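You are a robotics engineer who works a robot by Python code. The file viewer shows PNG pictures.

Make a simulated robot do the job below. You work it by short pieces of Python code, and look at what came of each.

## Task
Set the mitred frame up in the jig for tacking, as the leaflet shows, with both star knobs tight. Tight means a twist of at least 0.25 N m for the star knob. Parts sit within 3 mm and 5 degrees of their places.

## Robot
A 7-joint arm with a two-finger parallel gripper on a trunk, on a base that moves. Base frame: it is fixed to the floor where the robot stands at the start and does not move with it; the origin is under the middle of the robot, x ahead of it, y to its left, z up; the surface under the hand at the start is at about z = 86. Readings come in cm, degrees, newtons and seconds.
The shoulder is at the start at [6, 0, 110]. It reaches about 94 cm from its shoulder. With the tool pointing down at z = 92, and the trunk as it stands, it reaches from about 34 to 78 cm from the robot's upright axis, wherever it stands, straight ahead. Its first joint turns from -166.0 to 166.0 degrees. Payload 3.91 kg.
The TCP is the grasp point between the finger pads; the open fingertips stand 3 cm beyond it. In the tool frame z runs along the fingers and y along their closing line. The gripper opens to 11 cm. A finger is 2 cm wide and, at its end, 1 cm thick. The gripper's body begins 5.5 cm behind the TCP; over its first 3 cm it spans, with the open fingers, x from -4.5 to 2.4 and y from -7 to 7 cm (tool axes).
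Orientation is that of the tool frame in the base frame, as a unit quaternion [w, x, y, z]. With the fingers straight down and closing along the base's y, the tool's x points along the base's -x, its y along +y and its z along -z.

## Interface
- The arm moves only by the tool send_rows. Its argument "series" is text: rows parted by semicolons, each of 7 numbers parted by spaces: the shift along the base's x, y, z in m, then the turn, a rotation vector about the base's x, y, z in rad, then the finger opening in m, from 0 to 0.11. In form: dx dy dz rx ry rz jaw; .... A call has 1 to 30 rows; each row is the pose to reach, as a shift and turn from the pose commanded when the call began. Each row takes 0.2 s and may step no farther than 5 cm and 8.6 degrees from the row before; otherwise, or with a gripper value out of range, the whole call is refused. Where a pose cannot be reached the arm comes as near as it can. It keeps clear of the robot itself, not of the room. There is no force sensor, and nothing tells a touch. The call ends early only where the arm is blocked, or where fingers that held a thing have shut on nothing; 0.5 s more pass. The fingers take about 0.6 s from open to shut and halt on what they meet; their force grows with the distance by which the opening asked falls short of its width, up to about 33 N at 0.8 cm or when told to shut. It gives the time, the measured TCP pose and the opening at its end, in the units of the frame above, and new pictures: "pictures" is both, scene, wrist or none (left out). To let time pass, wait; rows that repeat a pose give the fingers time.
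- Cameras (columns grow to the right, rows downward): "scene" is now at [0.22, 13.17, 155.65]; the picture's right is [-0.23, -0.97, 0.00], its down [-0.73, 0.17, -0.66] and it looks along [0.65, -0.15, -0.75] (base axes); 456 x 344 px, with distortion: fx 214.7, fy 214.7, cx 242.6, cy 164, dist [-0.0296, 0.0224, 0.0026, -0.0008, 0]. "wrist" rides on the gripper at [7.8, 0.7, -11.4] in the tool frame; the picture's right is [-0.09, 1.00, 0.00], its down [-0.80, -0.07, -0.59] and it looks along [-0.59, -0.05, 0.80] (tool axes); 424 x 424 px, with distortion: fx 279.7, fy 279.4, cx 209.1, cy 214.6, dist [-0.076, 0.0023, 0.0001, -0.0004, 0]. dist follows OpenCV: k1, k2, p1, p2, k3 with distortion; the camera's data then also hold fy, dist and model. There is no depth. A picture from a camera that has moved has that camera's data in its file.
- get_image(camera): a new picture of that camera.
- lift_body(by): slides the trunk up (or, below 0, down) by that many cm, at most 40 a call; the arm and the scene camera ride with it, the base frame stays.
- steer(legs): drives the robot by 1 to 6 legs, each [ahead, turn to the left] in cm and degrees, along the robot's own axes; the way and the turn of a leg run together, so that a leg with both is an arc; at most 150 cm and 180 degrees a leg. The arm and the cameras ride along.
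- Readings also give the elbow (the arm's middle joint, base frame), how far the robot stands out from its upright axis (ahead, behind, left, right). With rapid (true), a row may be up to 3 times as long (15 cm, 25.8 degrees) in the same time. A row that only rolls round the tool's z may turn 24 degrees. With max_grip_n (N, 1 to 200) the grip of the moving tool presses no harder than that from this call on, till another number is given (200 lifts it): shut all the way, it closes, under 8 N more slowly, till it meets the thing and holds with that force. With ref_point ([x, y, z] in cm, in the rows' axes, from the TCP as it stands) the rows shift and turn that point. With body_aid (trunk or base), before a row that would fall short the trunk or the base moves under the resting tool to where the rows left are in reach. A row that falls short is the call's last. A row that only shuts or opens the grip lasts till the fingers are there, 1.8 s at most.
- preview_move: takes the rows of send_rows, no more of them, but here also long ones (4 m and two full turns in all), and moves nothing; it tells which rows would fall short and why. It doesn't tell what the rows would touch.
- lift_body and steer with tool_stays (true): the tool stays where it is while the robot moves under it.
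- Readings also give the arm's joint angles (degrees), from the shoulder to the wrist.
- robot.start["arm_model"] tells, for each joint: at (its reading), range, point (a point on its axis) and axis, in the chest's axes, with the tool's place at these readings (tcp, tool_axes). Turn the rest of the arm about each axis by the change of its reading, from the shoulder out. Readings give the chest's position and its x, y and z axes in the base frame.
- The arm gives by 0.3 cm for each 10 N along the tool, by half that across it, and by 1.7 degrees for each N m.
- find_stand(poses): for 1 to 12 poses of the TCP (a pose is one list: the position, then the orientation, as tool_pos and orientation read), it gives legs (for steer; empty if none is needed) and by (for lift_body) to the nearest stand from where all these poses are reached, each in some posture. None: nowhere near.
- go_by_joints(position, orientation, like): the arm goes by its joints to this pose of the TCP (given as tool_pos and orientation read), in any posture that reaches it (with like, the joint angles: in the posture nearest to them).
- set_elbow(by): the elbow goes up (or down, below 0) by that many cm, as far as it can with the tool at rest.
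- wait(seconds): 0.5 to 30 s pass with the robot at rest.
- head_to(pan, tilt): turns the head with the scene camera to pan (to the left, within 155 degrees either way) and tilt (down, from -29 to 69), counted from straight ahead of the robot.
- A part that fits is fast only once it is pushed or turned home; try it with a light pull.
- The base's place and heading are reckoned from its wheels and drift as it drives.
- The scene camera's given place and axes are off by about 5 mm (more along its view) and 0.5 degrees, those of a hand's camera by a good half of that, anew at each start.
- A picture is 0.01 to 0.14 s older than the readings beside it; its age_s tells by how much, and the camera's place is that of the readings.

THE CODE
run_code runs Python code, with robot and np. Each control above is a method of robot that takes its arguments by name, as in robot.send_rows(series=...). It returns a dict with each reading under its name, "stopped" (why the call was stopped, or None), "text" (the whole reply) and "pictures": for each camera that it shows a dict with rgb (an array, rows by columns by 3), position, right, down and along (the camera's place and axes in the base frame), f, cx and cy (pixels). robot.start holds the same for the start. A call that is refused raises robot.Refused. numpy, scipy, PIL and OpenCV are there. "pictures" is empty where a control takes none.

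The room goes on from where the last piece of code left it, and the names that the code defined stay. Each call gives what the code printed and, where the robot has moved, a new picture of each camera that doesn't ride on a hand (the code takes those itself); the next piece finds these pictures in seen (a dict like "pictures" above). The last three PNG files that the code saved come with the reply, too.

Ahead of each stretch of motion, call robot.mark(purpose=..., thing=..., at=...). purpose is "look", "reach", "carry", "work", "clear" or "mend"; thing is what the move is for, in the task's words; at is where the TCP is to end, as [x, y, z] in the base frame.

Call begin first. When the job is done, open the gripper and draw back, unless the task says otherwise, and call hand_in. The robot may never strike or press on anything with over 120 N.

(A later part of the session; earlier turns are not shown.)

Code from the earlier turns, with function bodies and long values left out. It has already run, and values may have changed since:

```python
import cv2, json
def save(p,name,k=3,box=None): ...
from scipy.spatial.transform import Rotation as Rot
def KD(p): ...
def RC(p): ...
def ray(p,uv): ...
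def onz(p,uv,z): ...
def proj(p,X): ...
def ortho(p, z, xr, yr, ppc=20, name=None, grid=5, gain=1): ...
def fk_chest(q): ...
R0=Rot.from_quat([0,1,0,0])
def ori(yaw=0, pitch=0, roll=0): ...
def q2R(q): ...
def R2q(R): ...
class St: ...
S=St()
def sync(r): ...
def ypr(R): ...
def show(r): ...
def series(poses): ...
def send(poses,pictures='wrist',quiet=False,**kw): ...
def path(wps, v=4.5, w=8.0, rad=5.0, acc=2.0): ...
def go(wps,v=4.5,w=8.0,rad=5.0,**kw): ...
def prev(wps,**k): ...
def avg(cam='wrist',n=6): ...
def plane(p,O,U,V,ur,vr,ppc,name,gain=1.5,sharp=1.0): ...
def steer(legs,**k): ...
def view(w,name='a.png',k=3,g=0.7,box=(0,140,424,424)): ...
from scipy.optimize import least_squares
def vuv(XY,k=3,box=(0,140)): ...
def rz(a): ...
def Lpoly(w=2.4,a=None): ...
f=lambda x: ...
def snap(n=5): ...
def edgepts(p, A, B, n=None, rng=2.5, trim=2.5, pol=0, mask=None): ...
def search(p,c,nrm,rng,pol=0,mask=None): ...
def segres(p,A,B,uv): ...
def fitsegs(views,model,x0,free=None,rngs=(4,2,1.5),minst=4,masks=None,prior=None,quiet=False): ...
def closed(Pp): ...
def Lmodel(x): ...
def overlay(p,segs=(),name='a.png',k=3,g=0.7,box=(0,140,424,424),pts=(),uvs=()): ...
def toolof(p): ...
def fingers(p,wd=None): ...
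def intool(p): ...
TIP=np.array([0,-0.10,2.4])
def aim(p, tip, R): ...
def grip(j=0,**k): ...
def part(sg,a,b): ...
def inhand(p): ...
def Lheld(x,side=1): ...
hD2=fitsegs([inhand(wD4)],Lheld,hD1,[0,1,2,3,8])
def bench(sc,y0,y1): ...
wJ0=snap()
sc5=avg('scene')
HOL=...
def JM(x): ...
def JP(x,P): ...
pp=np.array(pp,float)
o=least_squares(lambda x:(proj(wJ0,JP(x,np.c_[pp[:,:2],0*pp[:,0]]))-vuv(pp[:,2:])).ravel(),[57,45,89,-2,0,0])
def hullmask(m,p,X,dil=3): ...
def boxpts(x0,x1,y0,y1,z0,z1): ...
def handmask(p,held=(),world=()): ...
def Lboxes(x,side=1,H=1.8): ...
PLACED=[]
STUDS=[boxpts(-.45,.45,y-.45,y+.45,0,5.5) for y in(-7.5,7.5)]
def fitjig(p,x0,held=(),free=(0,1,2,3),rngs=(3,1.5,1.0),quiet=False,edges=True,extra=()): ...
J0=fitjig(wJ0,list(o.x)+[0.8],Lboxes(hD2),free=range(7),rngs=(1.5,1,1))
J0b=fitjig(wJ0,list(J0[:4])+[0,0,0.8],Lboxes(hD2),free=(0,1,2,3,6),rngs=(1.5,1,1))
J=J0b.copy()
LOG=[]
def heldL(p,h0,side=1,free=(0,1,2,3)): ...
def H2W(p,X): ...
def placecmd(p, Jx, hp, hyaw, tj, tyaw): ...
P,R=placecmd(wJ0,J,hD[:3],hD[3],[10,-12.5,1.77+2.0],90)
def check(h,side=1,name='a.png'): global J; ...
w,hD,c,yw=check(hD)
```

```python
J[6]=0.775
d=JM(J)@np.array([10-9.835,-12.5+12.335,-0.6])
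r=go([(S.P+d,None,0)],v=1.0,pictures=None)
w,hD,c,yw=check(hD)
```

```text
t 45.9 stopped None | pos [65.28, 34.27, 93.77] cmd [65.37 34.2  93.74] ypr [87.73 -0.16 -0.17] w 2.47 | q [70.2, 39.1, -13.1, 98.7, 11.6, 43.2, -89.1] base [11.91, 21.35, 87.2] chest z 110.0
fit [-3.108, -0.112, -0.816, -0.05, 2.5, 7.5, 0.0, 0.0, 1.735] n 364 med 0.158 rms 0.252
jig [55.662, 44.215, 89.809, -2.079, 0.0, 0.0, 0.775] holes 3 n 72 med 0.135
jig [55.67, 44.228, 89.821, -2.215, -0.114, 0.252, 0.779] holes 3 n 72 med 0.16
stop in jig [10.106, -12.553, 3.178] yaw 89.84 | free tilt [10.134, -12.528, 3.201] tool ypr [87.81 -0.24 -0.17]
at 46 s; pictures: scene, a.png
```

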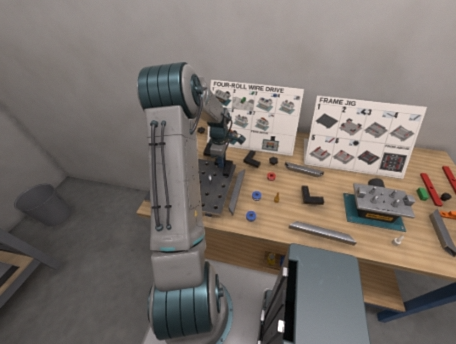

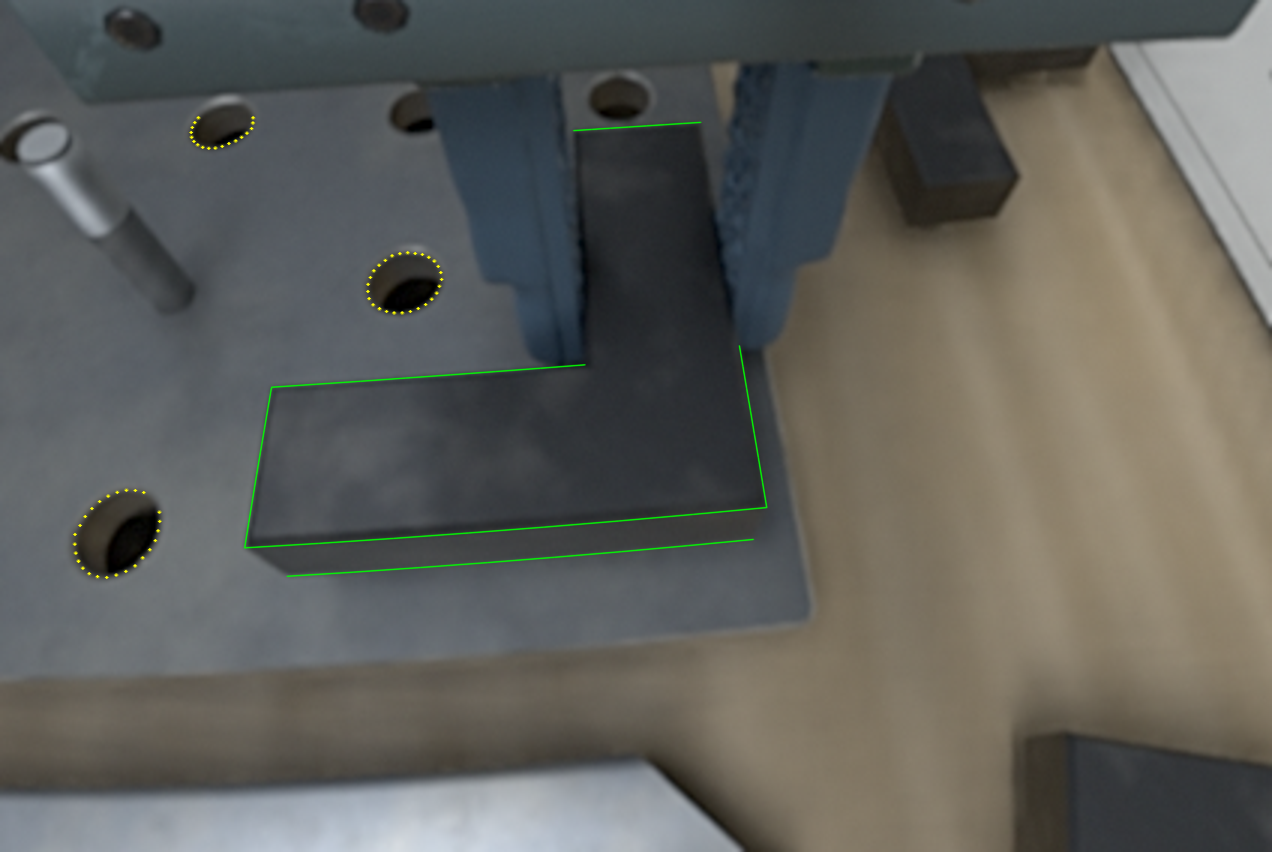

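```python
d=JM(J)@np.array([-0.085,0.02,0]); P0_=S.P.copy(); R_=ori(ypr(S.R)[0]+0.08)
r=send([(P0_+d+[0,0,-0.1],R_,0),(P0_+d+[0,0,-0.3],R_,0),(P0_+d+[0,0,-0.6],R_,0),(P0_+d+[0,0,-0.9],R_,0)],pictures=None)
w,hD,c,yw=check(hD)
```

```text
t 47.0 stopped None | pos [65.15, 34.42, 92.8] cmd [65.28 34.22 92.84] ypr [87.73 -0.24 -0.25] w 2.47 | q [70.3, 40.0, -12.8, 98.9, 11.8, 42.3, -89.2] base [11.91, 21.35, 87.2] chest z 110.0
fit [-3.106, -0.111, -0.816, -0.045, 2.5, 7.5, 0.0, 0.0, 1.735] n 365 med 0.094 rms 0.215
jig [55.61, 44.117, 89.848, -2.094, 0.0, 0.0, 0.775] holes 3 n 63 med 0.144
jig [55.581, 44.138, 89.864, -2.015, 0.472, 0.222, 0.78] holes 3 n 63 med 0.13
stop in jig [10.027, -12.487, 2.263] yaw 89.84 | free tilt [10.021, -12.512, 2.378] tool ypr [87.79 -0.31 -0.11]
at 47 s; pictures: scene, a.png
```

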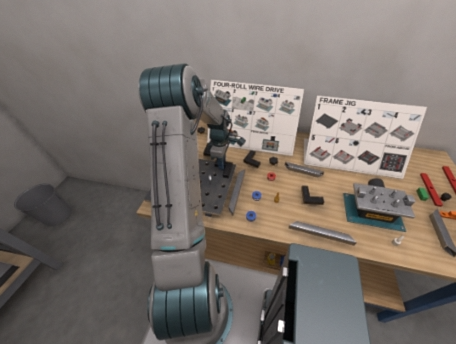

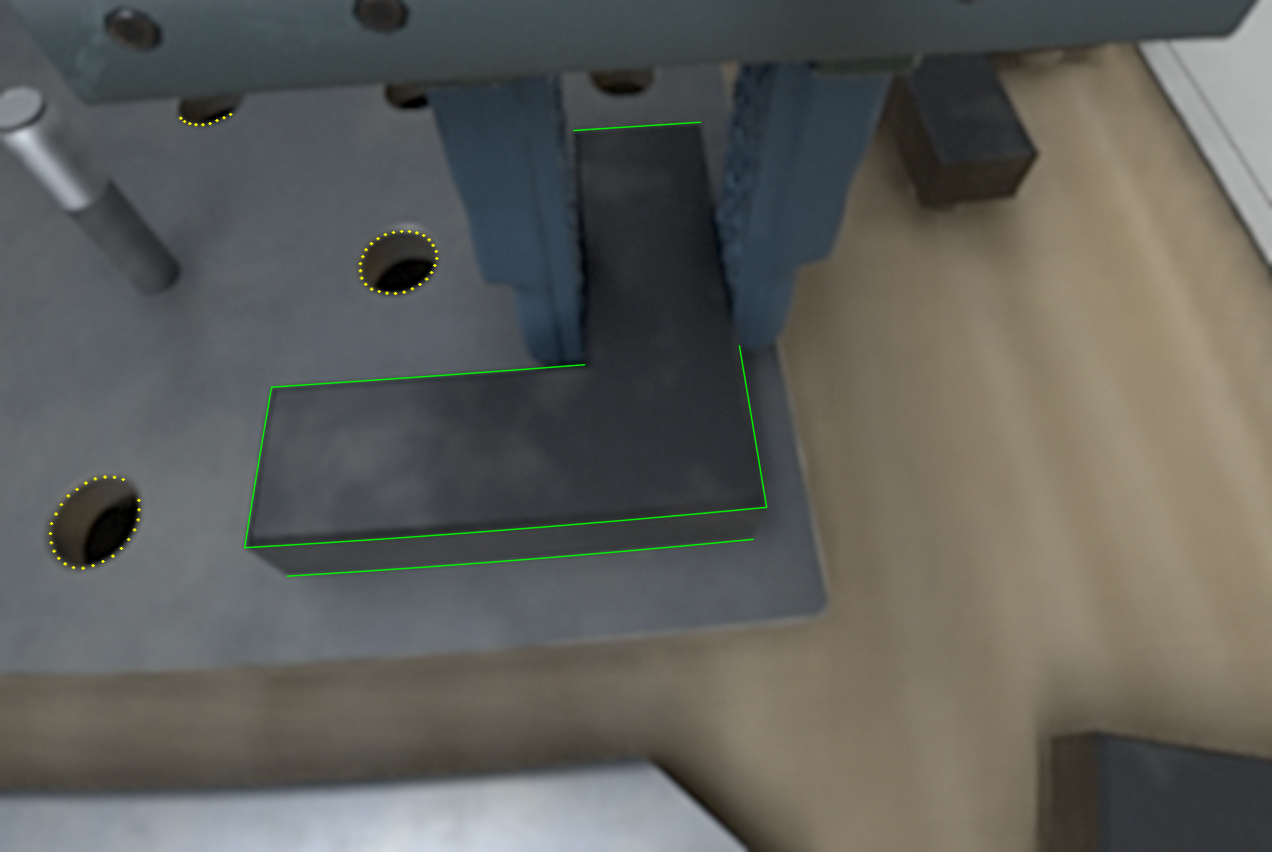

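```python
r=go([(S.P+[0,0,-0.75],None,0)],v=0.6,pictures=None)
w,hD,c,yw=check(hD)
```

```text
t 48.0 stopped None | pos [65.13, 34.4, 92.51] cmd [65.28 34.22 92.09] ypr [87.89 -0.32 -0.01] w 2.47 | q [70.3, 40.6, -12.7, 98.8, 11.8, 42.0, -89.2] base [11.91, 21.35, 87.2] chest z 110.01
fit [-3.122, -0.103, -0.725, -0.166, 2.5, 7.5, 0.0, 0.0, 1.735] n 362 med 0.149 rms 0.248
jig [55.582, 44.17, 89.834, -2.012, 0.0, 0.0, 0.775] holes 2 n 56 med 0.146
jig [55.464, 44.16, 89.481, -1.295, -0.352, -1.837, 0.79] holes 2 n 56 med 0.087
stop in jig [10.038, -12.502, 1.92] yaw 89.80 | free tilt [10.012, -12.679, 1.807] tool ypr [87.95 -0.38 -0.04]
at 48 s; pictures: scene, a.png
```

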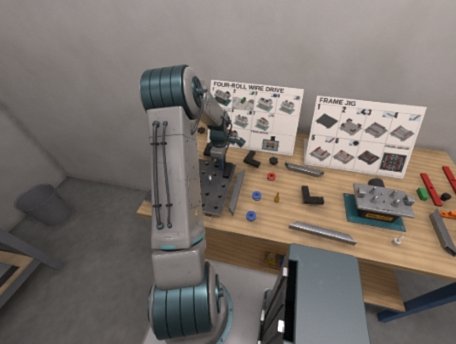

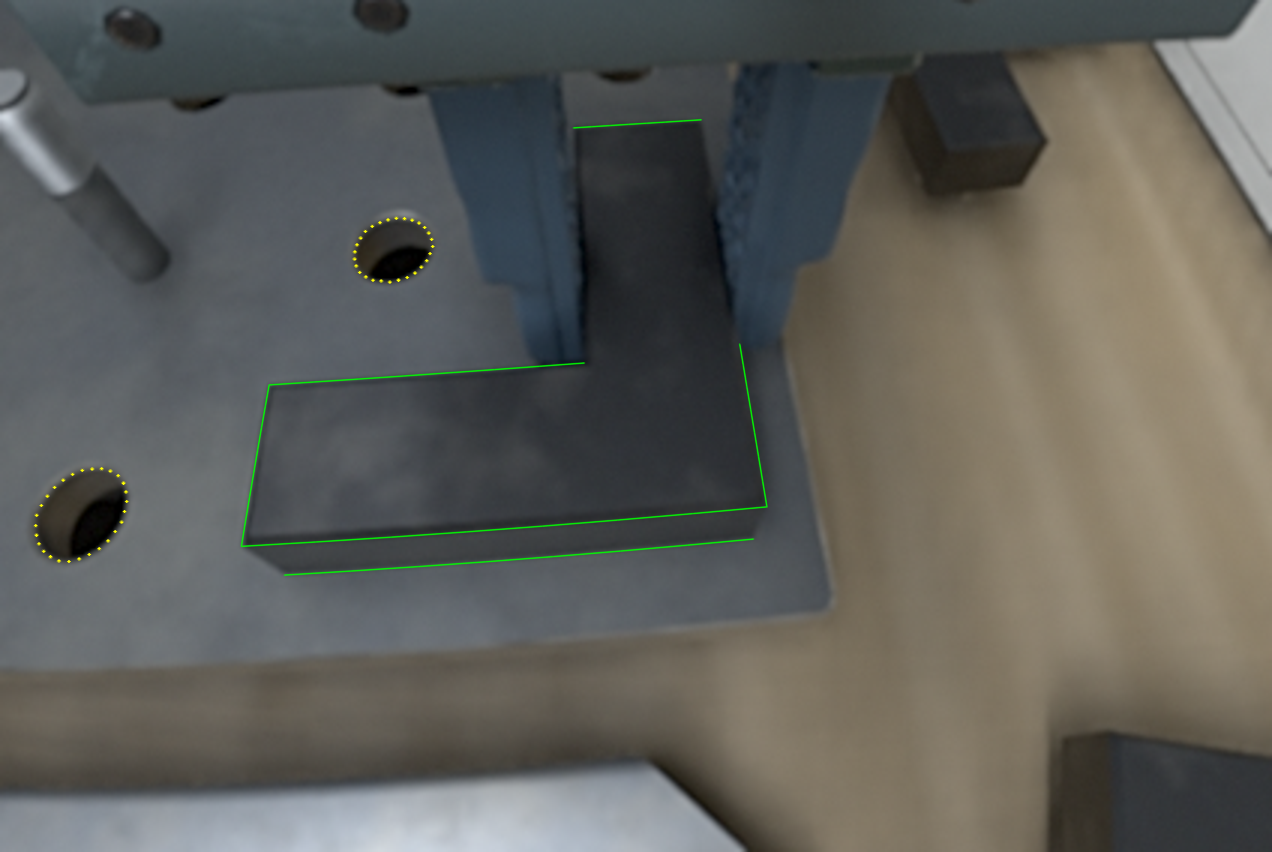

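```python
def Lj(cx,cy): # boxes of a placed stop, jig frame
    sx,sy=-np.sign(cx),-np.sign(cy)
    return [boxpts(-1.3,6.3,-1.3,1.3,0,1.95)*[sx,sy,1]+[cx,cy,0],boxpts(-1.3,1.3,-1.3,6.3,0,1.95)*[sx,sy,1]+[cx,cy,0]]
Lp=Lpoly(2.5,7.5)*[1,-1,1]
o=least_squares(lambda x:(proj(wJ0,Lp[[1,2,4,5]]@rz(x[2]).T+[x[0],x[1],89.2])-vuv([(907,214),(922,252),(841,378),(779,385)])).ravel(),[73,44,0]); print(o.x,np.abs(o.fun).max())
A=np.array([o.x[0],o.x[1],89.2,o.x[2],2.5,7.5])
def release(j,up=0.25):
    return send([(S.P+[0,0,up],S.R,S.jaw),(S.P+[0,0,up],S.R,j)],pictures=None) if up else grip(j)
robot.mark(purpose='clear',thing='corner stop',at=(S.P+[0,0,5]).tolist())
release(4.4); PLACED+=Lj(10,-12.5)
G=A[:3]+rz(A[3])@[3,0,0]
robot.mark(purpose='reach',thing='corner stop',at=[G[0],G[1],90.2])
r=go([(S.P+[0,0,5],None,None),([G[0],G[1],96.5],ori(A[3]),4.4)],rad=2.5,pictures=None)
wA=snap()
def LR(x,side=-1): return closed((Lpoly(x[4],x[5])*[1,side,1])@rz(x[3]).T+x[:3])
A=fitsegs([wA],LR,A,[0,1,2,3],rngs=(6,3,1.5,1.2),masks=[handmask(wA)])
overlay(wA,LR(A))
```

```text
[73.8  44.33 -0.08] 1.5789589633360208
t 48.7 stopped None | pos [64.92, 34.23, 92.43] cmd [65.28 34.22 92.34] ypr [87.89  0.08 -0.08] w 4.4 | q [70.8, 40.5, -12.3, 99.0, 12.1, 41.9, -89.7] base [11.91, 21.35, 87.2] chest z 110.0
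t 52.0 stopped None | pos [76.65, 44.48, 96.57] cmd [76.8  44.32 96.5 ] ypr [ 0.46 -0.23 -0.23] w 4.4 | q [58.0, 58.5, -30.9, 60.1, 28.0, 68.3, 0.5] base [11.91, 21.35, 87.2] chest z 110.01
fit [73.763, 43.971, 89.307, 0.411, 2.5, 7.5] n 279 med 0.094 rms 0.148
at 52 s; pictures: scene, a.png
```

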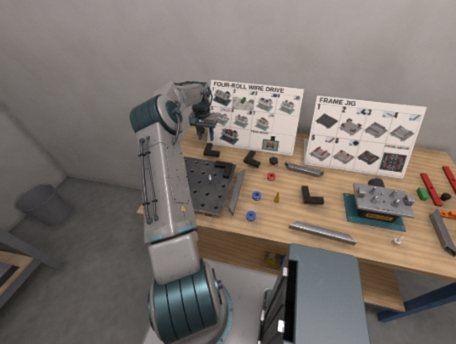

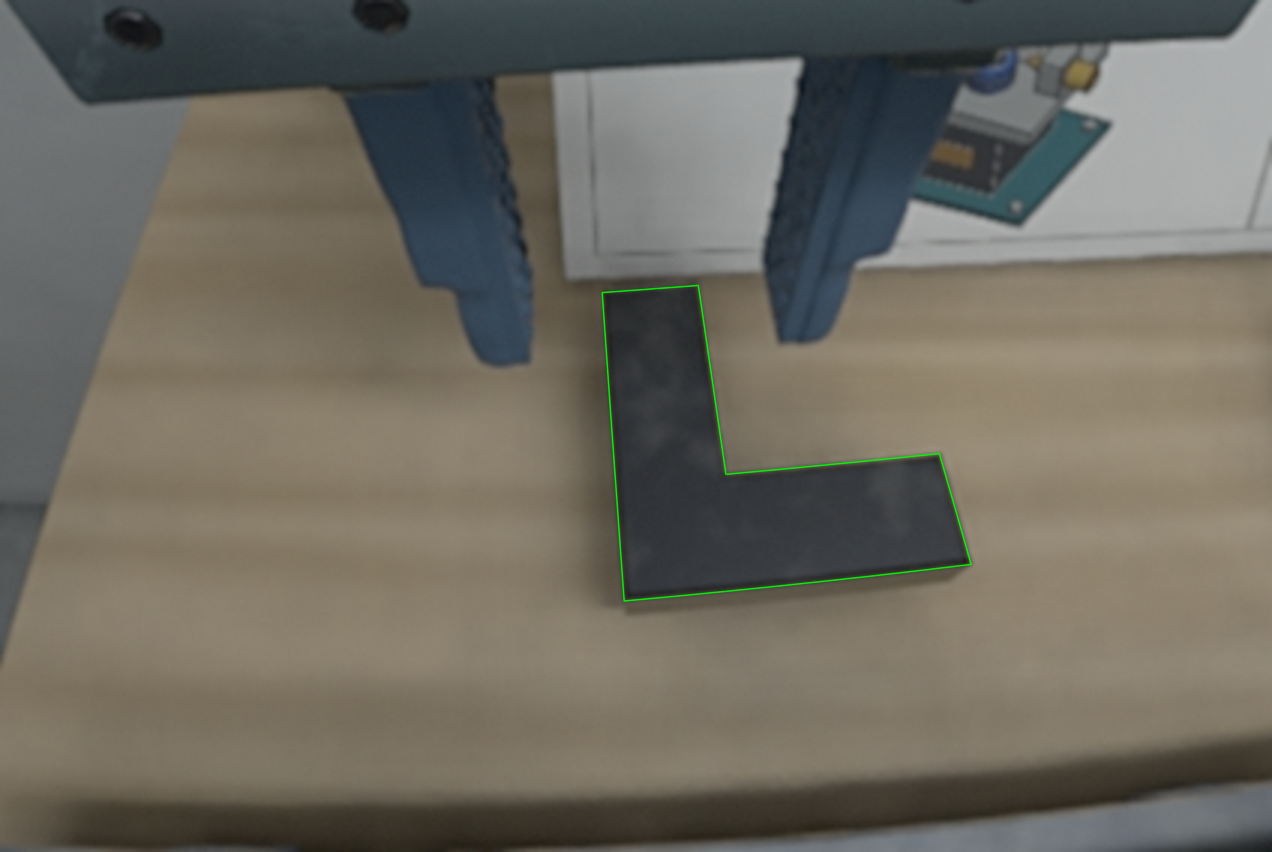

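```python
def aim(p,tip,yaw,pitch=0):
    P0,Rm=toolof(p); R=ori(yaw,pitch); Pt=np.array(tip,float)-R.apply(TIP)
    return p['cP']+(Pt-P0), R
P,R=aim(wA,A[:3]+rz(A[3])@[3.0,0,-1.45],A[3]-0.1)
robot.mark(purpose='reach',thing='corner stop',at=P.tolist())
pt=path([(P,R,4.4)],v=2.5); r=send(pt+[(P,R,0)],pictures=None)
w=snap(); hA=heldL(w,[-3,-0.11,-0.95,0,2.5,7.5,0,0,1.735],-1); overlay(inhand(w),Lheld(hA,-1),'b.png')
```

```text
t 53.8 stopped None | pos [76.67, 44.17, 90.14] cmd [76.85 43.96 90.13] ypr [ 0.57 -0.23 -0.23] w 2.45 | q [58.1, 63.3, -30.6, 61.9, 30.7, 62.4, -1.6] base [11.91, 21.35, 87.2] chest z 110.0
fit [-2.99, -0.102, -0.896, -0.366, 2.5, 7.5, 0.0, 0.0, 1.735] n 369 med 0.092 rms 0.197
at 54 s; pictures: scene, b.png
```

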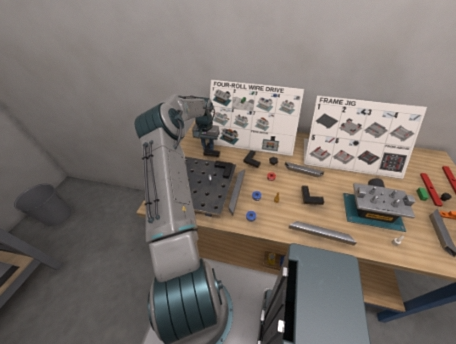

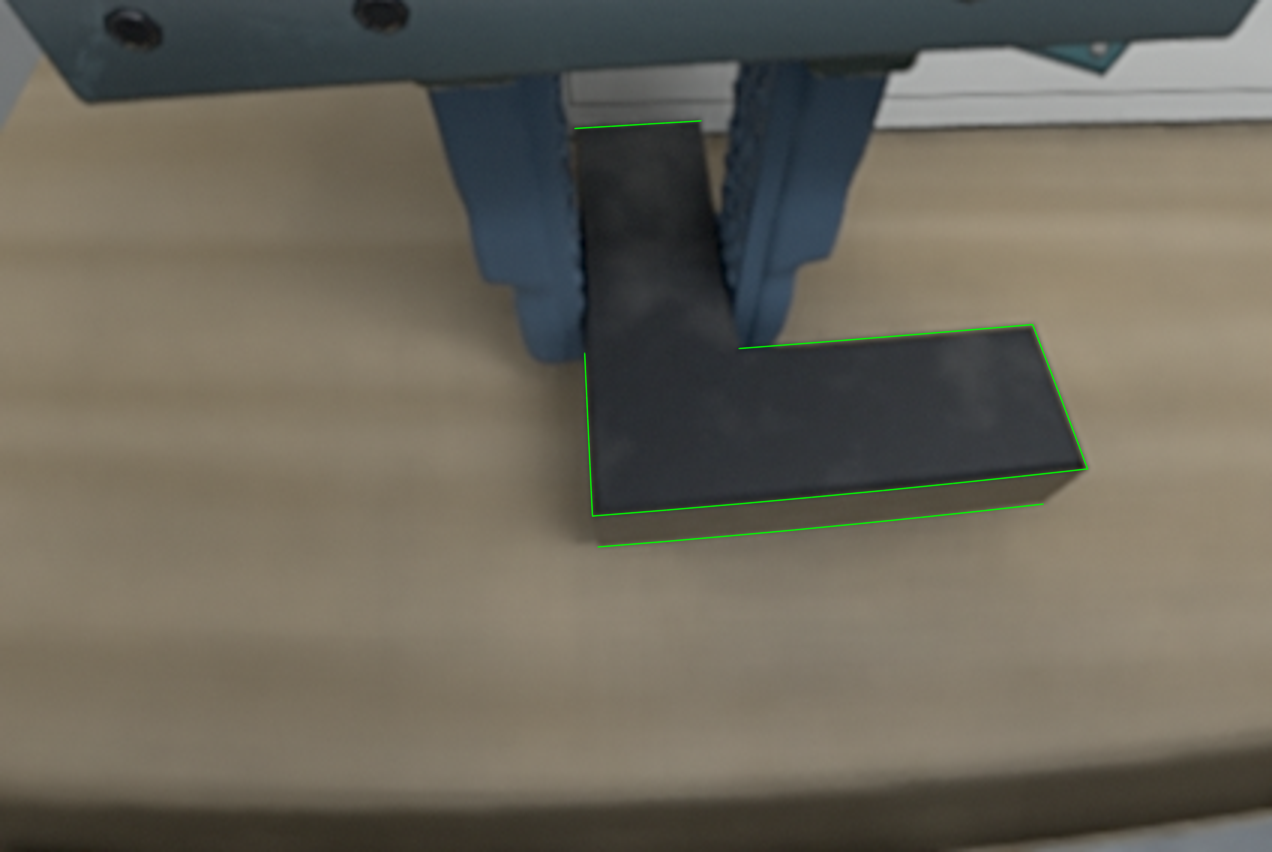

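```python
p,Jx,_=LOG[0]
o=least_squares(lambda z:(proj(p,JP(Jx,[0,-7.5,z[0]]))-vuv([(74,172)])[0]),[5]); print('stud top',o.x,o.fun)
JA=np.array([55.62,44.12,89.82,-2.1,0,0,0.775]); J=JA.copy()
def nominal(hp,hyaw,tj,tyaw,Jx=None):
    Jx=JA if Jx is None else Jx
    R=ori(Jx[3]+tyaw-hyaw); return JP(Jx,tj)-(R*R0.inv()).apply(hp)+OFF,R
OFF=np.array([0.12,-0.12,0])
P,R=nominal(hA[:3],hA[3],[-10,12.5,1.9+1.8],0); print(P)
robot.mark(purpose='carry',thing='corner stop',at=(P-[0,0,1.8]).tolist())
r=go([([S.P[0],S.P[1],100.5],None,0),([P[0],P[1],100.5],R),(P,R)],v=4,rad=4,pictures=None)
w,hA2,c,yw=check(hA,-1)
```

```text
stud top [5.08] [ 0.19 -0.15]
[49.2  56.87 94.42]
t 57.0 stopped None | pos [49.04, 57.09, 94.53] cmd [49.2  56.87 94.42] ypr [-1.6   0.11  0.  ] w 2.45 | q [22.6, 35.3, -32.7, 111.4, 28.1, 41.3, 17.0] base [11.91, 21.35, 87.2] chest z 109.93
fit [-3.017, -0.094, -0.839, -0.19, 2.5, 7.5, 0.0, 0.0, 1.735] n 316 med 0.092 rms 0.234
jig [55.395, 43.789, 89.723, -2.22, 0.0, 0.0, 0.775] holes 4 n 86 med 0.138
jig [55.395, 43.802, 89.772, -2.132, -0.313, 0.041, 0.771] holes 5 n 95 med 0.174
stop in jig [-9.98, 12.751, 3.952] yaw 0.42 | free tilt [-9.938, 12.755, 3.949] tool ypr [-1.61  0.04 -0.07]
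at 57 s; pictures: scene, a.png
```

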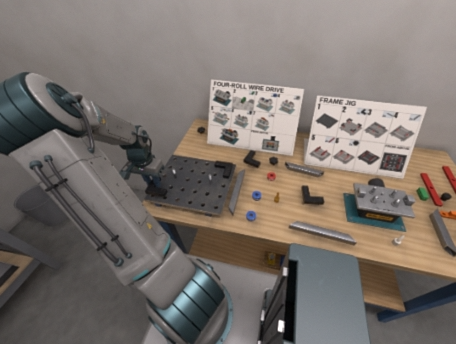

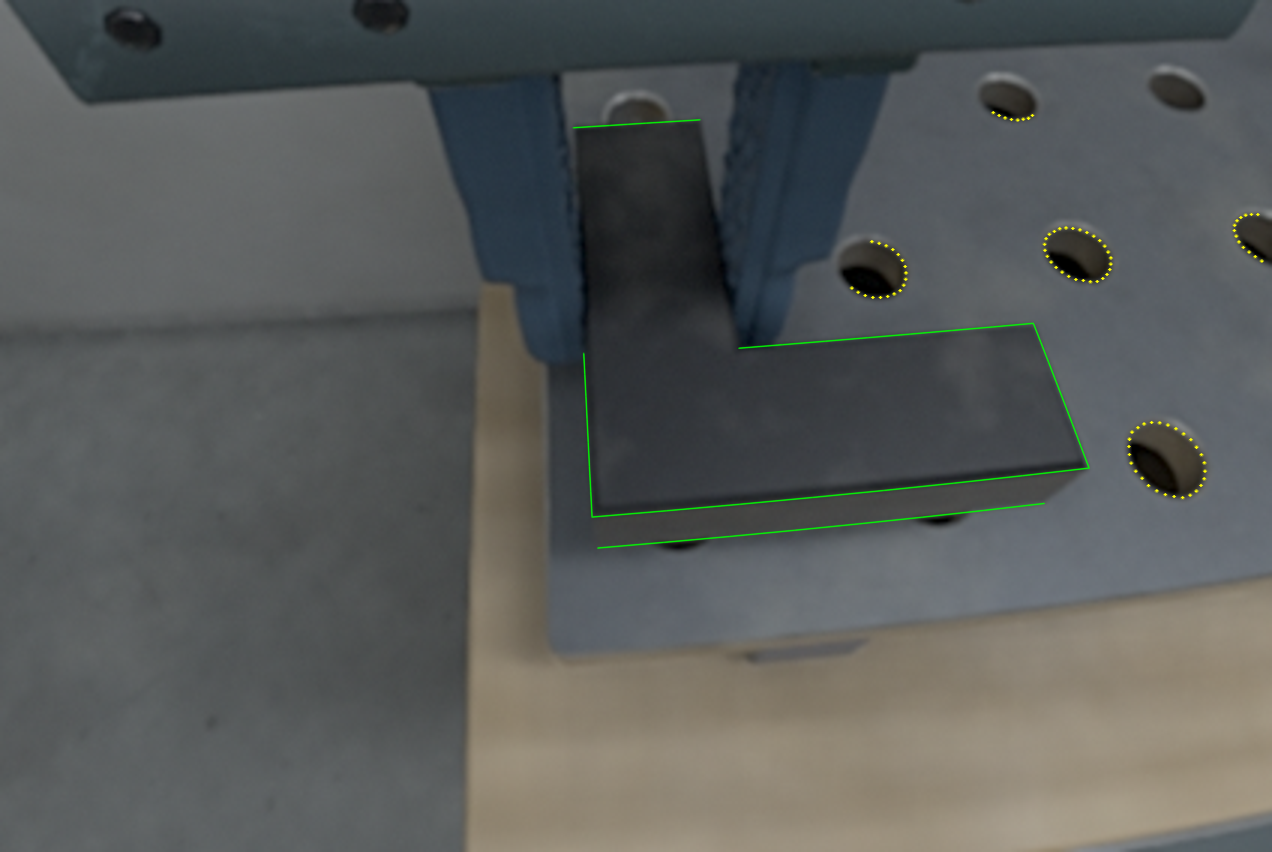

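```python
def wrap(a): return (a+180)%360-180
def seat_stop(h,side,c,yw,tx,ty,tyaw):
    def corr(c,yw,g=1.0):
        dy=wrap(tyaw-yw)*0.8; Rn=ori(ypr(S.R)[0]+dy)
        d=g*JM(J)@np.array([tx-c[0],ty-c[1],0])+(S.R*R0.inv()).apply(h[:3])-(Rn*R0.inv()).apply(h[:3]); return S.P+d,Rn
    P,R=corr(c,yw,0.9); go([(P+[0,0,3.25-c[2]],R,0)],v=1.0,pictures=None)
    w,h2,c,yw=check(h,side)
    if np.hypot(tx-c[0],ty-c[1])>0.16 or abs(wrap(tyaw-yw))>0.6: print('not lined up'); return w,h2,c,yw
    P,R=corr(c,yw,0.8); D_=c[2]-1.92+0.22
    send([(P+[0,0,-f*D_],R,0) for f in(0.06,0.18,0.36,0.58,0.8,0.94,1)],pictures=None)
    return check(h,side)
w,h2,c,yw=seat_stop(hA,-1,c,yw,-10,12.5,0)
```

```text
t 57.7 stopped None | pos [49.02, 56.88, 93.82] cmd [49.17 56.63 93.71] ypr [-1.6   0.11  0.  ] w 2.45 | q [23.2, 35.9, -32.2, 111.8, 28.6, 40.4, 16.4] base [11.91, 21.35, 87.2] chest z 109.93
fit [-3.019, -0.092, -0.834, -0.19, 2.5, 7.5, 0.0, 0.0, 1.735] n 325 med 0.124 rms 0.274
jig [55.463, 43.849, 89.779, -2.284, 0.0, 0.0, 0.775] holes 4 n 82 med 0.164
jig [55.467, 43.856, 89.794, -2.195, -0.187, 0.093, 0.776] holes 4 n 82 med 0.147
stop in jig [-9.988, 12.504, 3.28] yaw 0.46 | free tilt [-9.961, 12.517, 3.277] tool ypr [-1.63  0.13 -0.14]
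t 59.3 stopped None | pos [48.93, 56.87, 92.53] cmd [49.16 56.61 92.13] ypr [-2.18 -0.34 -0.24] w 2.45 | q [24.2, 37.5, -31.1, 111.7, 29.9, 39.3, 15.8] base [11.91, 21.35, 87.2] chest z 109.94
fit [-3.011, -0.092, -0.836, -0.239, 2.5, 7.5, 0.0, 0.0, 1.735] n 362 med 0.092 rms 0.212
jig [55.34, 43.87, 89.53, -2.255, 0.0, 0.0, 0.775] holes 3 n 68 med 0.187
jig [55.322, 43.846, 89.479, -2.514, 0.5, -0.133, 0.777] holes 3 n 71 med 0.106
stop in jig [-9.961, 12.508, 1.957] yaw -0.16 | free tilt [-10.018, 12.483, 1.95] tool ypr [-2.17 -0.48 -0.23]
at 59 s; pictures: scene, a.png
```

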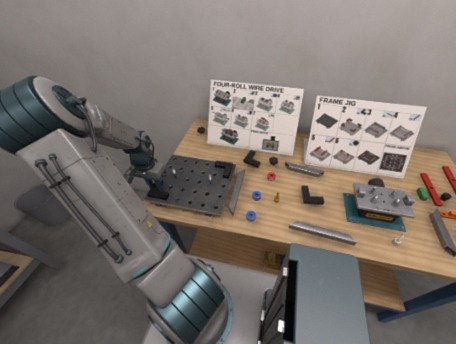

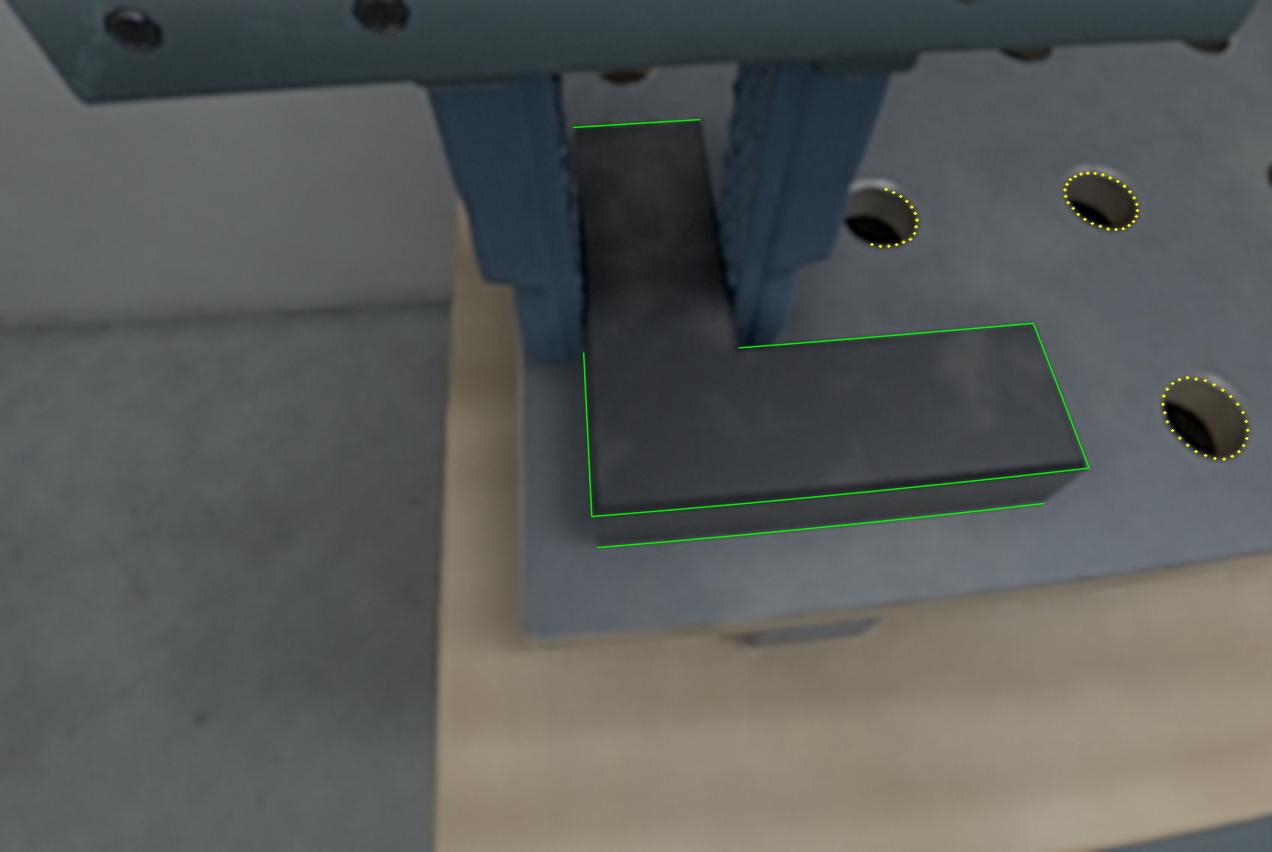

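```python
o=least_squares(lambda x:(proj(wJ0,Lp[[0,1,3]]@rz(x[2]).T+[x[0],x[1],89.2])-vuv([(825,731),(1060,776),(897,833)])).ravel(),[72,24,-10]); print(o.x,np.abs(o.fun).max())
B=np.array([o.x[0]-0.05,o.x[1]-0.3,89.25,o.x[2],2.5,7.5])
robot.mark(purpose='clear',thing='corner stop',at=(S.P+[0,0,7]).tolist())
release(4.4); PLACED+=Lj(-10,12.5)
G=B[:3]+rz(B[3])@[3,0.1,0]+OFF
robot.mark(purpose='reach',thing='corner stop',at=[G[0],G[1],90.2])
r=go([([S.P[0],S.P[1],100],None,None),([G[0],G[1],100],ori(B[3]),4.4),([G[0],G[1],95.5],)],rad=4,pictures=None)
wB=snap()
B=fitsegs([wB],LR,B,[0,1,2,3],rngs=(6,3,1.5,1.2),masks=[handmask(wB)])
overlay(wB,LR(B))
```

```text
[ 72.18  24.81 -19.39] 1.0124240986303903
t 60.0 stopped None | pos [48.95, 56.88, 92.51] cmd [49.16 56.61 92.38] ypr [-2.18 -0.34 -0.12] w 4.38 | q [24.2, 37.4, -31.1, 111.8, 29.9, 39.2, 15.8] base [11.91, 21.35, 87.2] chest z 109.93
t 63.4 stopped None | pos [74.85, 23.59, 95.47] cmd [75.11 23.49 95.5 ] ypr [-19.    -0.09  -0.13] w 4.38 | q [70.8, 54.4, -36.2, 73.9, 32.9, 62.1, -4.2] base [11.91, 21.35, 87.2] chest z 110.02
fit [72.032, 24.758, 89.333, -19.188, 2.5, 7.5] n 295 med 0.094 rms 0.137
at 63 s; pictures: scene, a.png
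```

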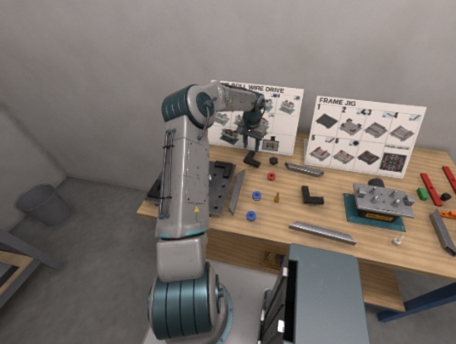

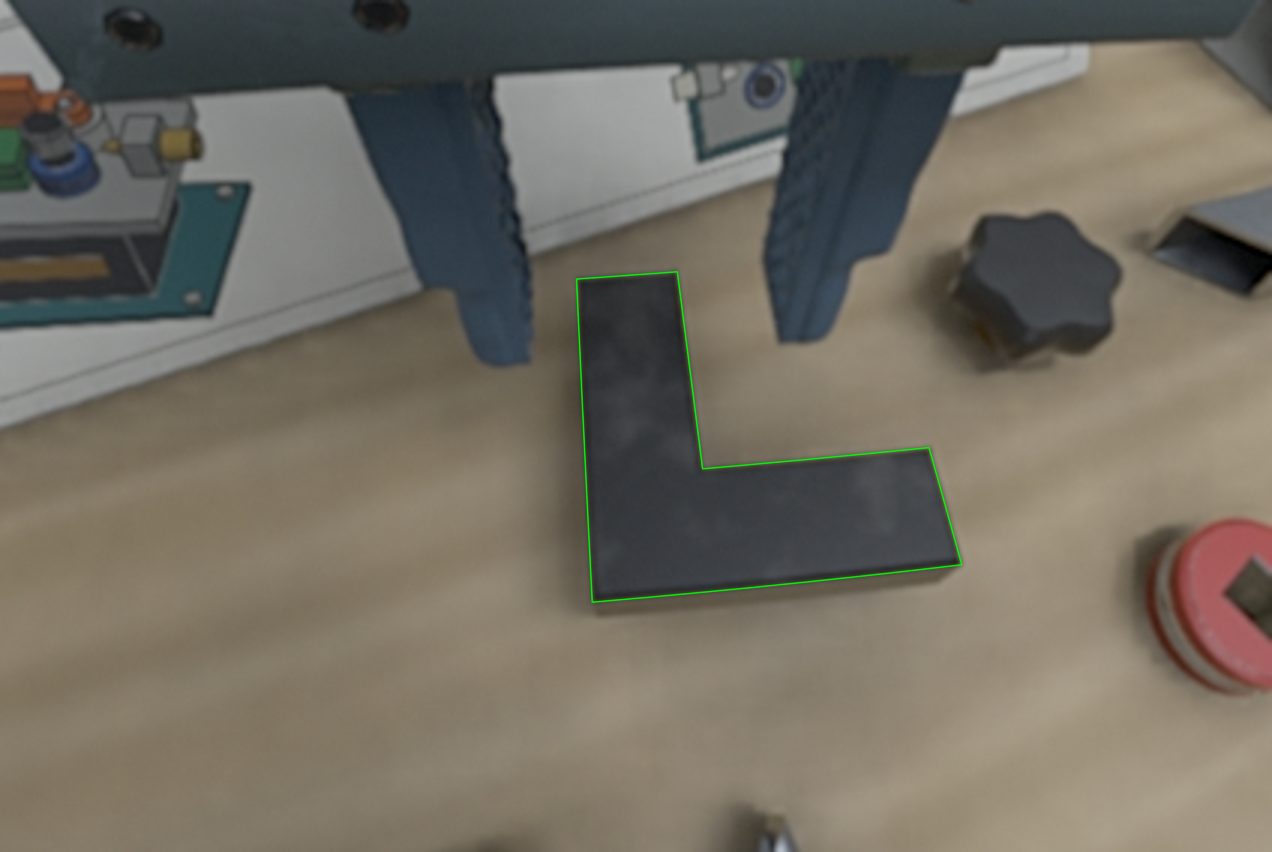

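```python
P,R=aim(wB,B[:3]+rz(B[3])@[3.0,0,-1.45],B[3]-0.2)
robot.mark(purpose='reach',thing='corner stop',at=P.tolist())
pt=path([(P,R,4.4)],v=2.5); r=send(pt+[(P,R,0)],pictures=None)
w=snap(); hB=heldL(w,[-3,-0.11,-0.95,0,2.5,7.5,0,0,1.735],-1)
assert 2.3<r['width']<2.6 and abs(hB[3])<1
P,R=nominal(hB[:3],hB[3],[10,12.5,1.9+1.8],-90); print(P)
robot.mark(purpose='carry',thing='corner stop',at=(P-[0,0,1.8]).tolist())
r=go([([S.P[0],S.P[1],98.5],None,0),([P[0],P[1],98.5],R),(P,R)],v=4,rad=4,pictures=None)
w,h2,c,yw=check(hB,-1)
```

```text
t 65.3 stopped None | pos [75.05, 23.94, 90.3] cmd [75.09 23.78 90.18] ypr [-19.    -0.09  -0.13] w 2.44 | q [71.4, 58.5, -34.0, 74.9, 34.6, 56.9, -4.9] base [11.91, 21.35, 87.2] chest z 110.02
fit [-3.007, -0.111, -0.922, -0.064, 2.5, 7.5, 0.0, 0.0, 1.735] n 368 med 0.099 rms 0.195
[66.2  53.12 94.44]
t 68.6 stopped None | pos [66.17, 53.13, 94.51] cmd [66.2  53.12 94.44] ypr [-91.62   0.01  -0.49] w 2.44 | q [32.4, 57.1, -50.6, 82.2, 46.8, 63.4, 87.6] base [11.91, 21.35, 87.2] chest z 109.98
fit [-3.041, -0.098, -0.834, 0.066, 2.5, 7.5, 0.0, 0.0, 1.735] n 259 med 0.184 rms 0.252
jig [55.078, 44.035, 89.752, -2.358, 0.0, 0.0, 0.775] holes 3 n 60 med 0.122
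jig [55.063, 44.022, 89.813, -2.279, 0.06, -0.523, 0.782] holes 3 n 60 med 0.144
stop in jig [10.381, 12.612, 3.966] yaw -89.38 | free tilt [10.409, 12.576, 4.03] tool ypr [-91.8   -0.08  -0.53]
at 69 s; pictures: scene, a.png
```

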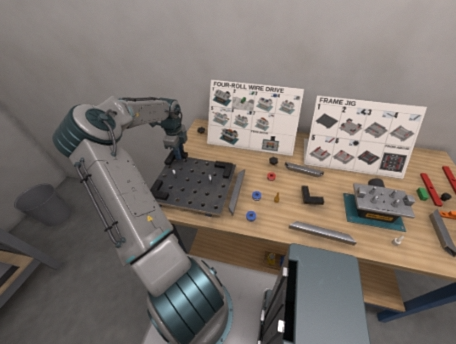

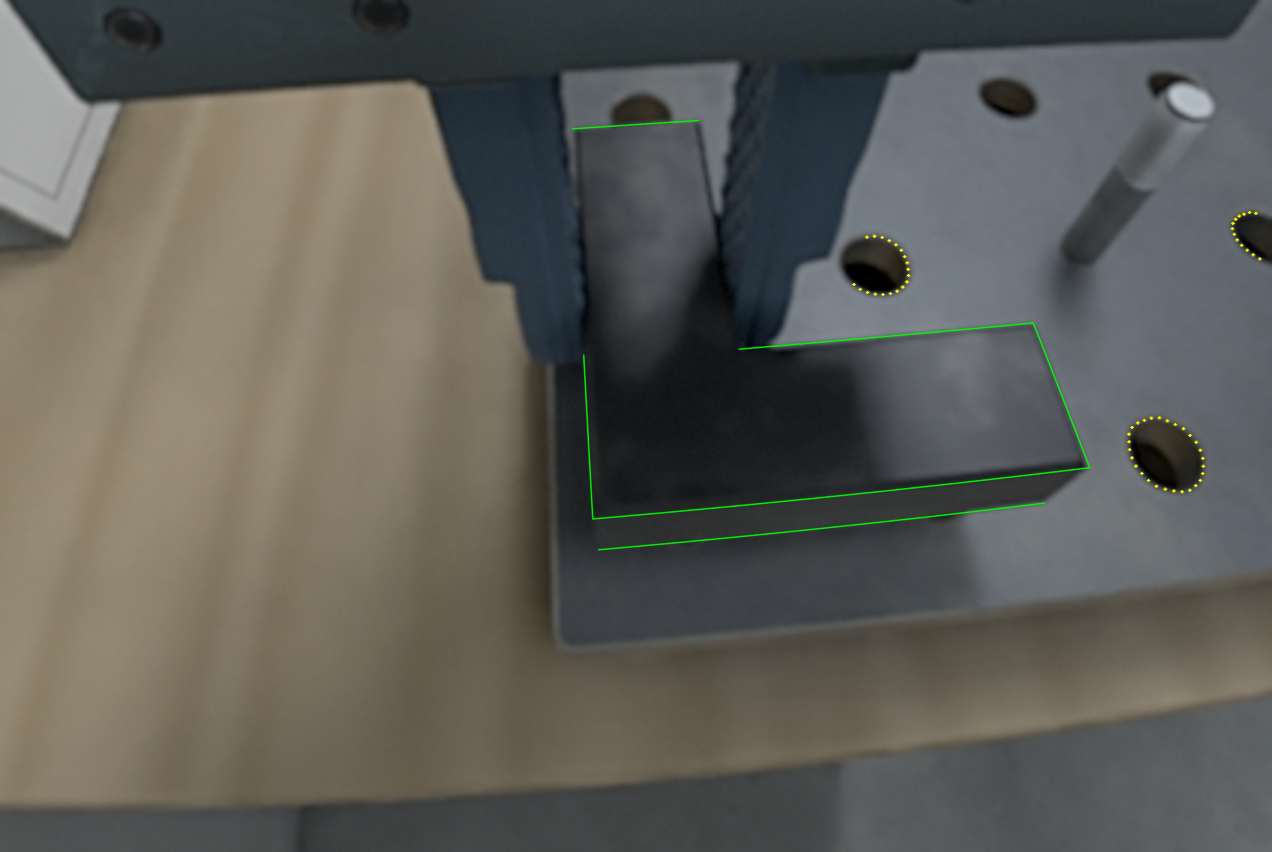

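```python
w,h2,c,yw=seat_stop(hB,-1,c,yw,10,12.5,-90); print(S.last['elbow'])
```

```text
t 69.3 stopped None | pos [65.63, 53.19, 93.9] cmd [65.82 53.03 93.73] ypr [-92.11   0.08   0.08] w 2.44 | q [31.5, 57.1, -50.5, 84.0, 47.3, 61.6, 87.6] base [11.91, 21.35, 87.2] chest z 109.98
fit [-3.036, -0.103, -0.85, 0.061, 2.5, 7.5, 0.0, 0.0, 1.735] n 267 med 0.148 rms 0.225
jig [55.145, 43.98, 89.652, -2.317, 0.0, 0.0, 0.775] holes 3 n 54 med 0.113
jig [55.156, 43.981, 89.702, -2.271, -0.109, -0.259, 0.783] holes 3 n 54 med 0.107
stop in jig [9.941, 12.613, 3.223] yaw -89.86 | free tilt [9.946, 12.589, 3.211] tool ypr [-92.23  -0.04   0.12]
t 70.9 stopped None | pos [65.8, 53.06, 92.63] cmd [65.86 52.94 92.2 ] ypr [-92.11   0.16   0.  ] w 2.44 | q [32.2, 58.1, -49.6, 84.0, 48.0, 60.6, 87.1] base [11.91, 21.35, 87.2] chest z 110.0
fit [-3.042, -0.1, -0.841, 0.068, 2.5, 7.5, 0.0, 0.0, 1.735] n 338 med 0.156 rms 0.221
jig [55.087, 44.057, 89.674, -2.594, 0.0, 0.0, 0.775] holes 2 n 43 med 0.102
jig [55.212, 44.044, 89.632, -1.984, -1.29, 0.132, 0.791] holes 2 n 43 med 0.064
stop in jig [10.034, 12.559, 2.034] yaw -89.60 | free tilt [10.086, 12.464, 1.82] tool ypr [-92.26  -0.14   0.03]
[34.03, 53.08, 128.36]
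at 71 s; pictures: scene, a.png
```

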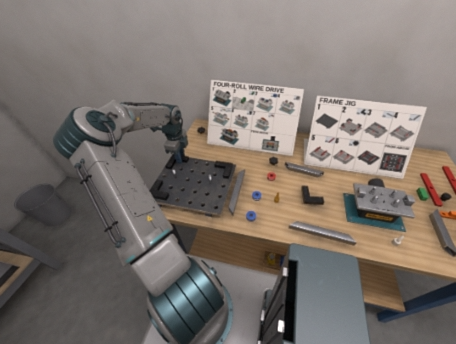

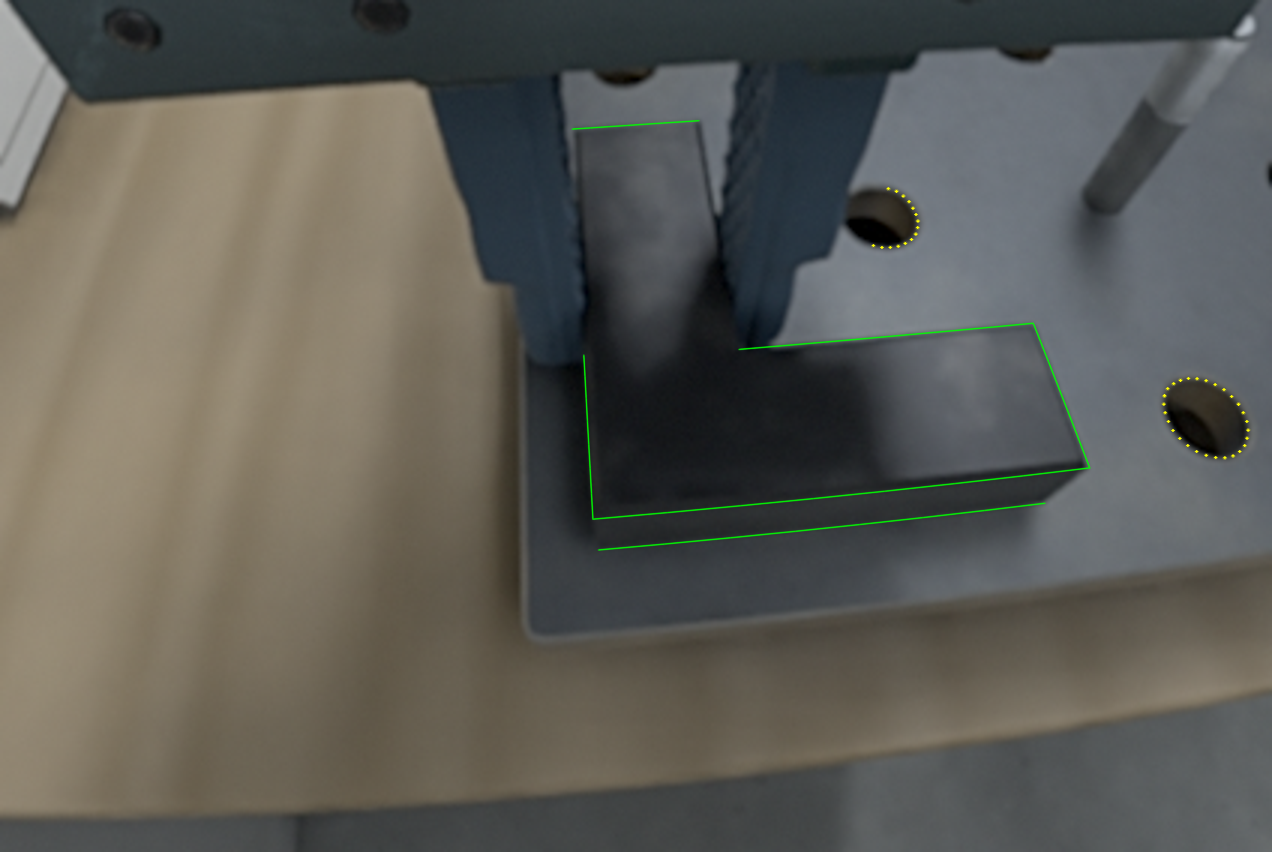

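```python
C=fitsegs([sc5],LR,[54.8,0.3,89.0,5,2.5,7.5],[0,1,3],rngs=(3,2,1.5))
B5=fitsegs([sc5],LR,list(B[:2])+[89.0]+list(B[3:]),[0,1,3],rngs=(3,2,1.5))
C[:2]+=B[:2]-B5[:2]; C[2]=89.3; C[3]-=90; print(C)
robot.mark(purpose='clear',thing='corner stop',at=(S.P+[0,0,7]).tolist())
release(4.4); PLACED+=Lj(10,12.5)
G=C[:3]+rz(C[3])@[3,0.1,0]+OFF
robot.mark(purpose='reach',thing='corner stop',at=[G[0],G[1],90.2])
r=go([([S.P[0],S.P[1],100.5],None,None),([G[0],G[1],100.5],ori(C[3]),4.4),([G[0],G[1],95.5],)],rad=4,pictures=None)
wC=snap()
C=fitsegs([wC],Lmodel,C,[0,1,2,3],rngs=(12,8,4,2,1.2),masks=[handmask(wC)])
overlay(wC,Lmodel(C)); print(S.last['elbow'])
```

```text
fit [54.043, -0.393, 89.0, 4.49, 2.5, 7.5] n 31 med 0.34 rms 0.472
fit [71.123, 25.345, 89.0, -22.504, 2.5, 7.5] n 23 med 0.101 rms 0.335
[ 54.95  -0.98  89.3  -85.51   2.5    7.5 ]
t 71.6 stopped None | pos [65.79, 53.06, 92.6] cmd [65.86 52.94 92.45] ypr [-92.75  -0.     0.  ] w 4.37 | q [32.1, 58.1, -49.7, 84.0, 48.0, 60.6, 87.5] base [11.91, 21.35, 87.2] chest z 109.98
t 75.9 stopped None | pos [55.34, -3.89, 95.63] cmd [55.41 -4.08 95.5 ] ypr [-85.22  -0.17  -0.16] w 4.37 | q [89.2, 47.5, -50.1, 98.6, 43.4, 55.5, 16.3] base [11.91, 21.35, 87.2] chest z 109.97
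fit [54.796, -1.101, 89.185, -83.519, 2.5, 7.5] n 268 med 0.089 rms 0.185
[42.06, 23.14, 133.68]
at 76 s; pictures: scene, a.png
```

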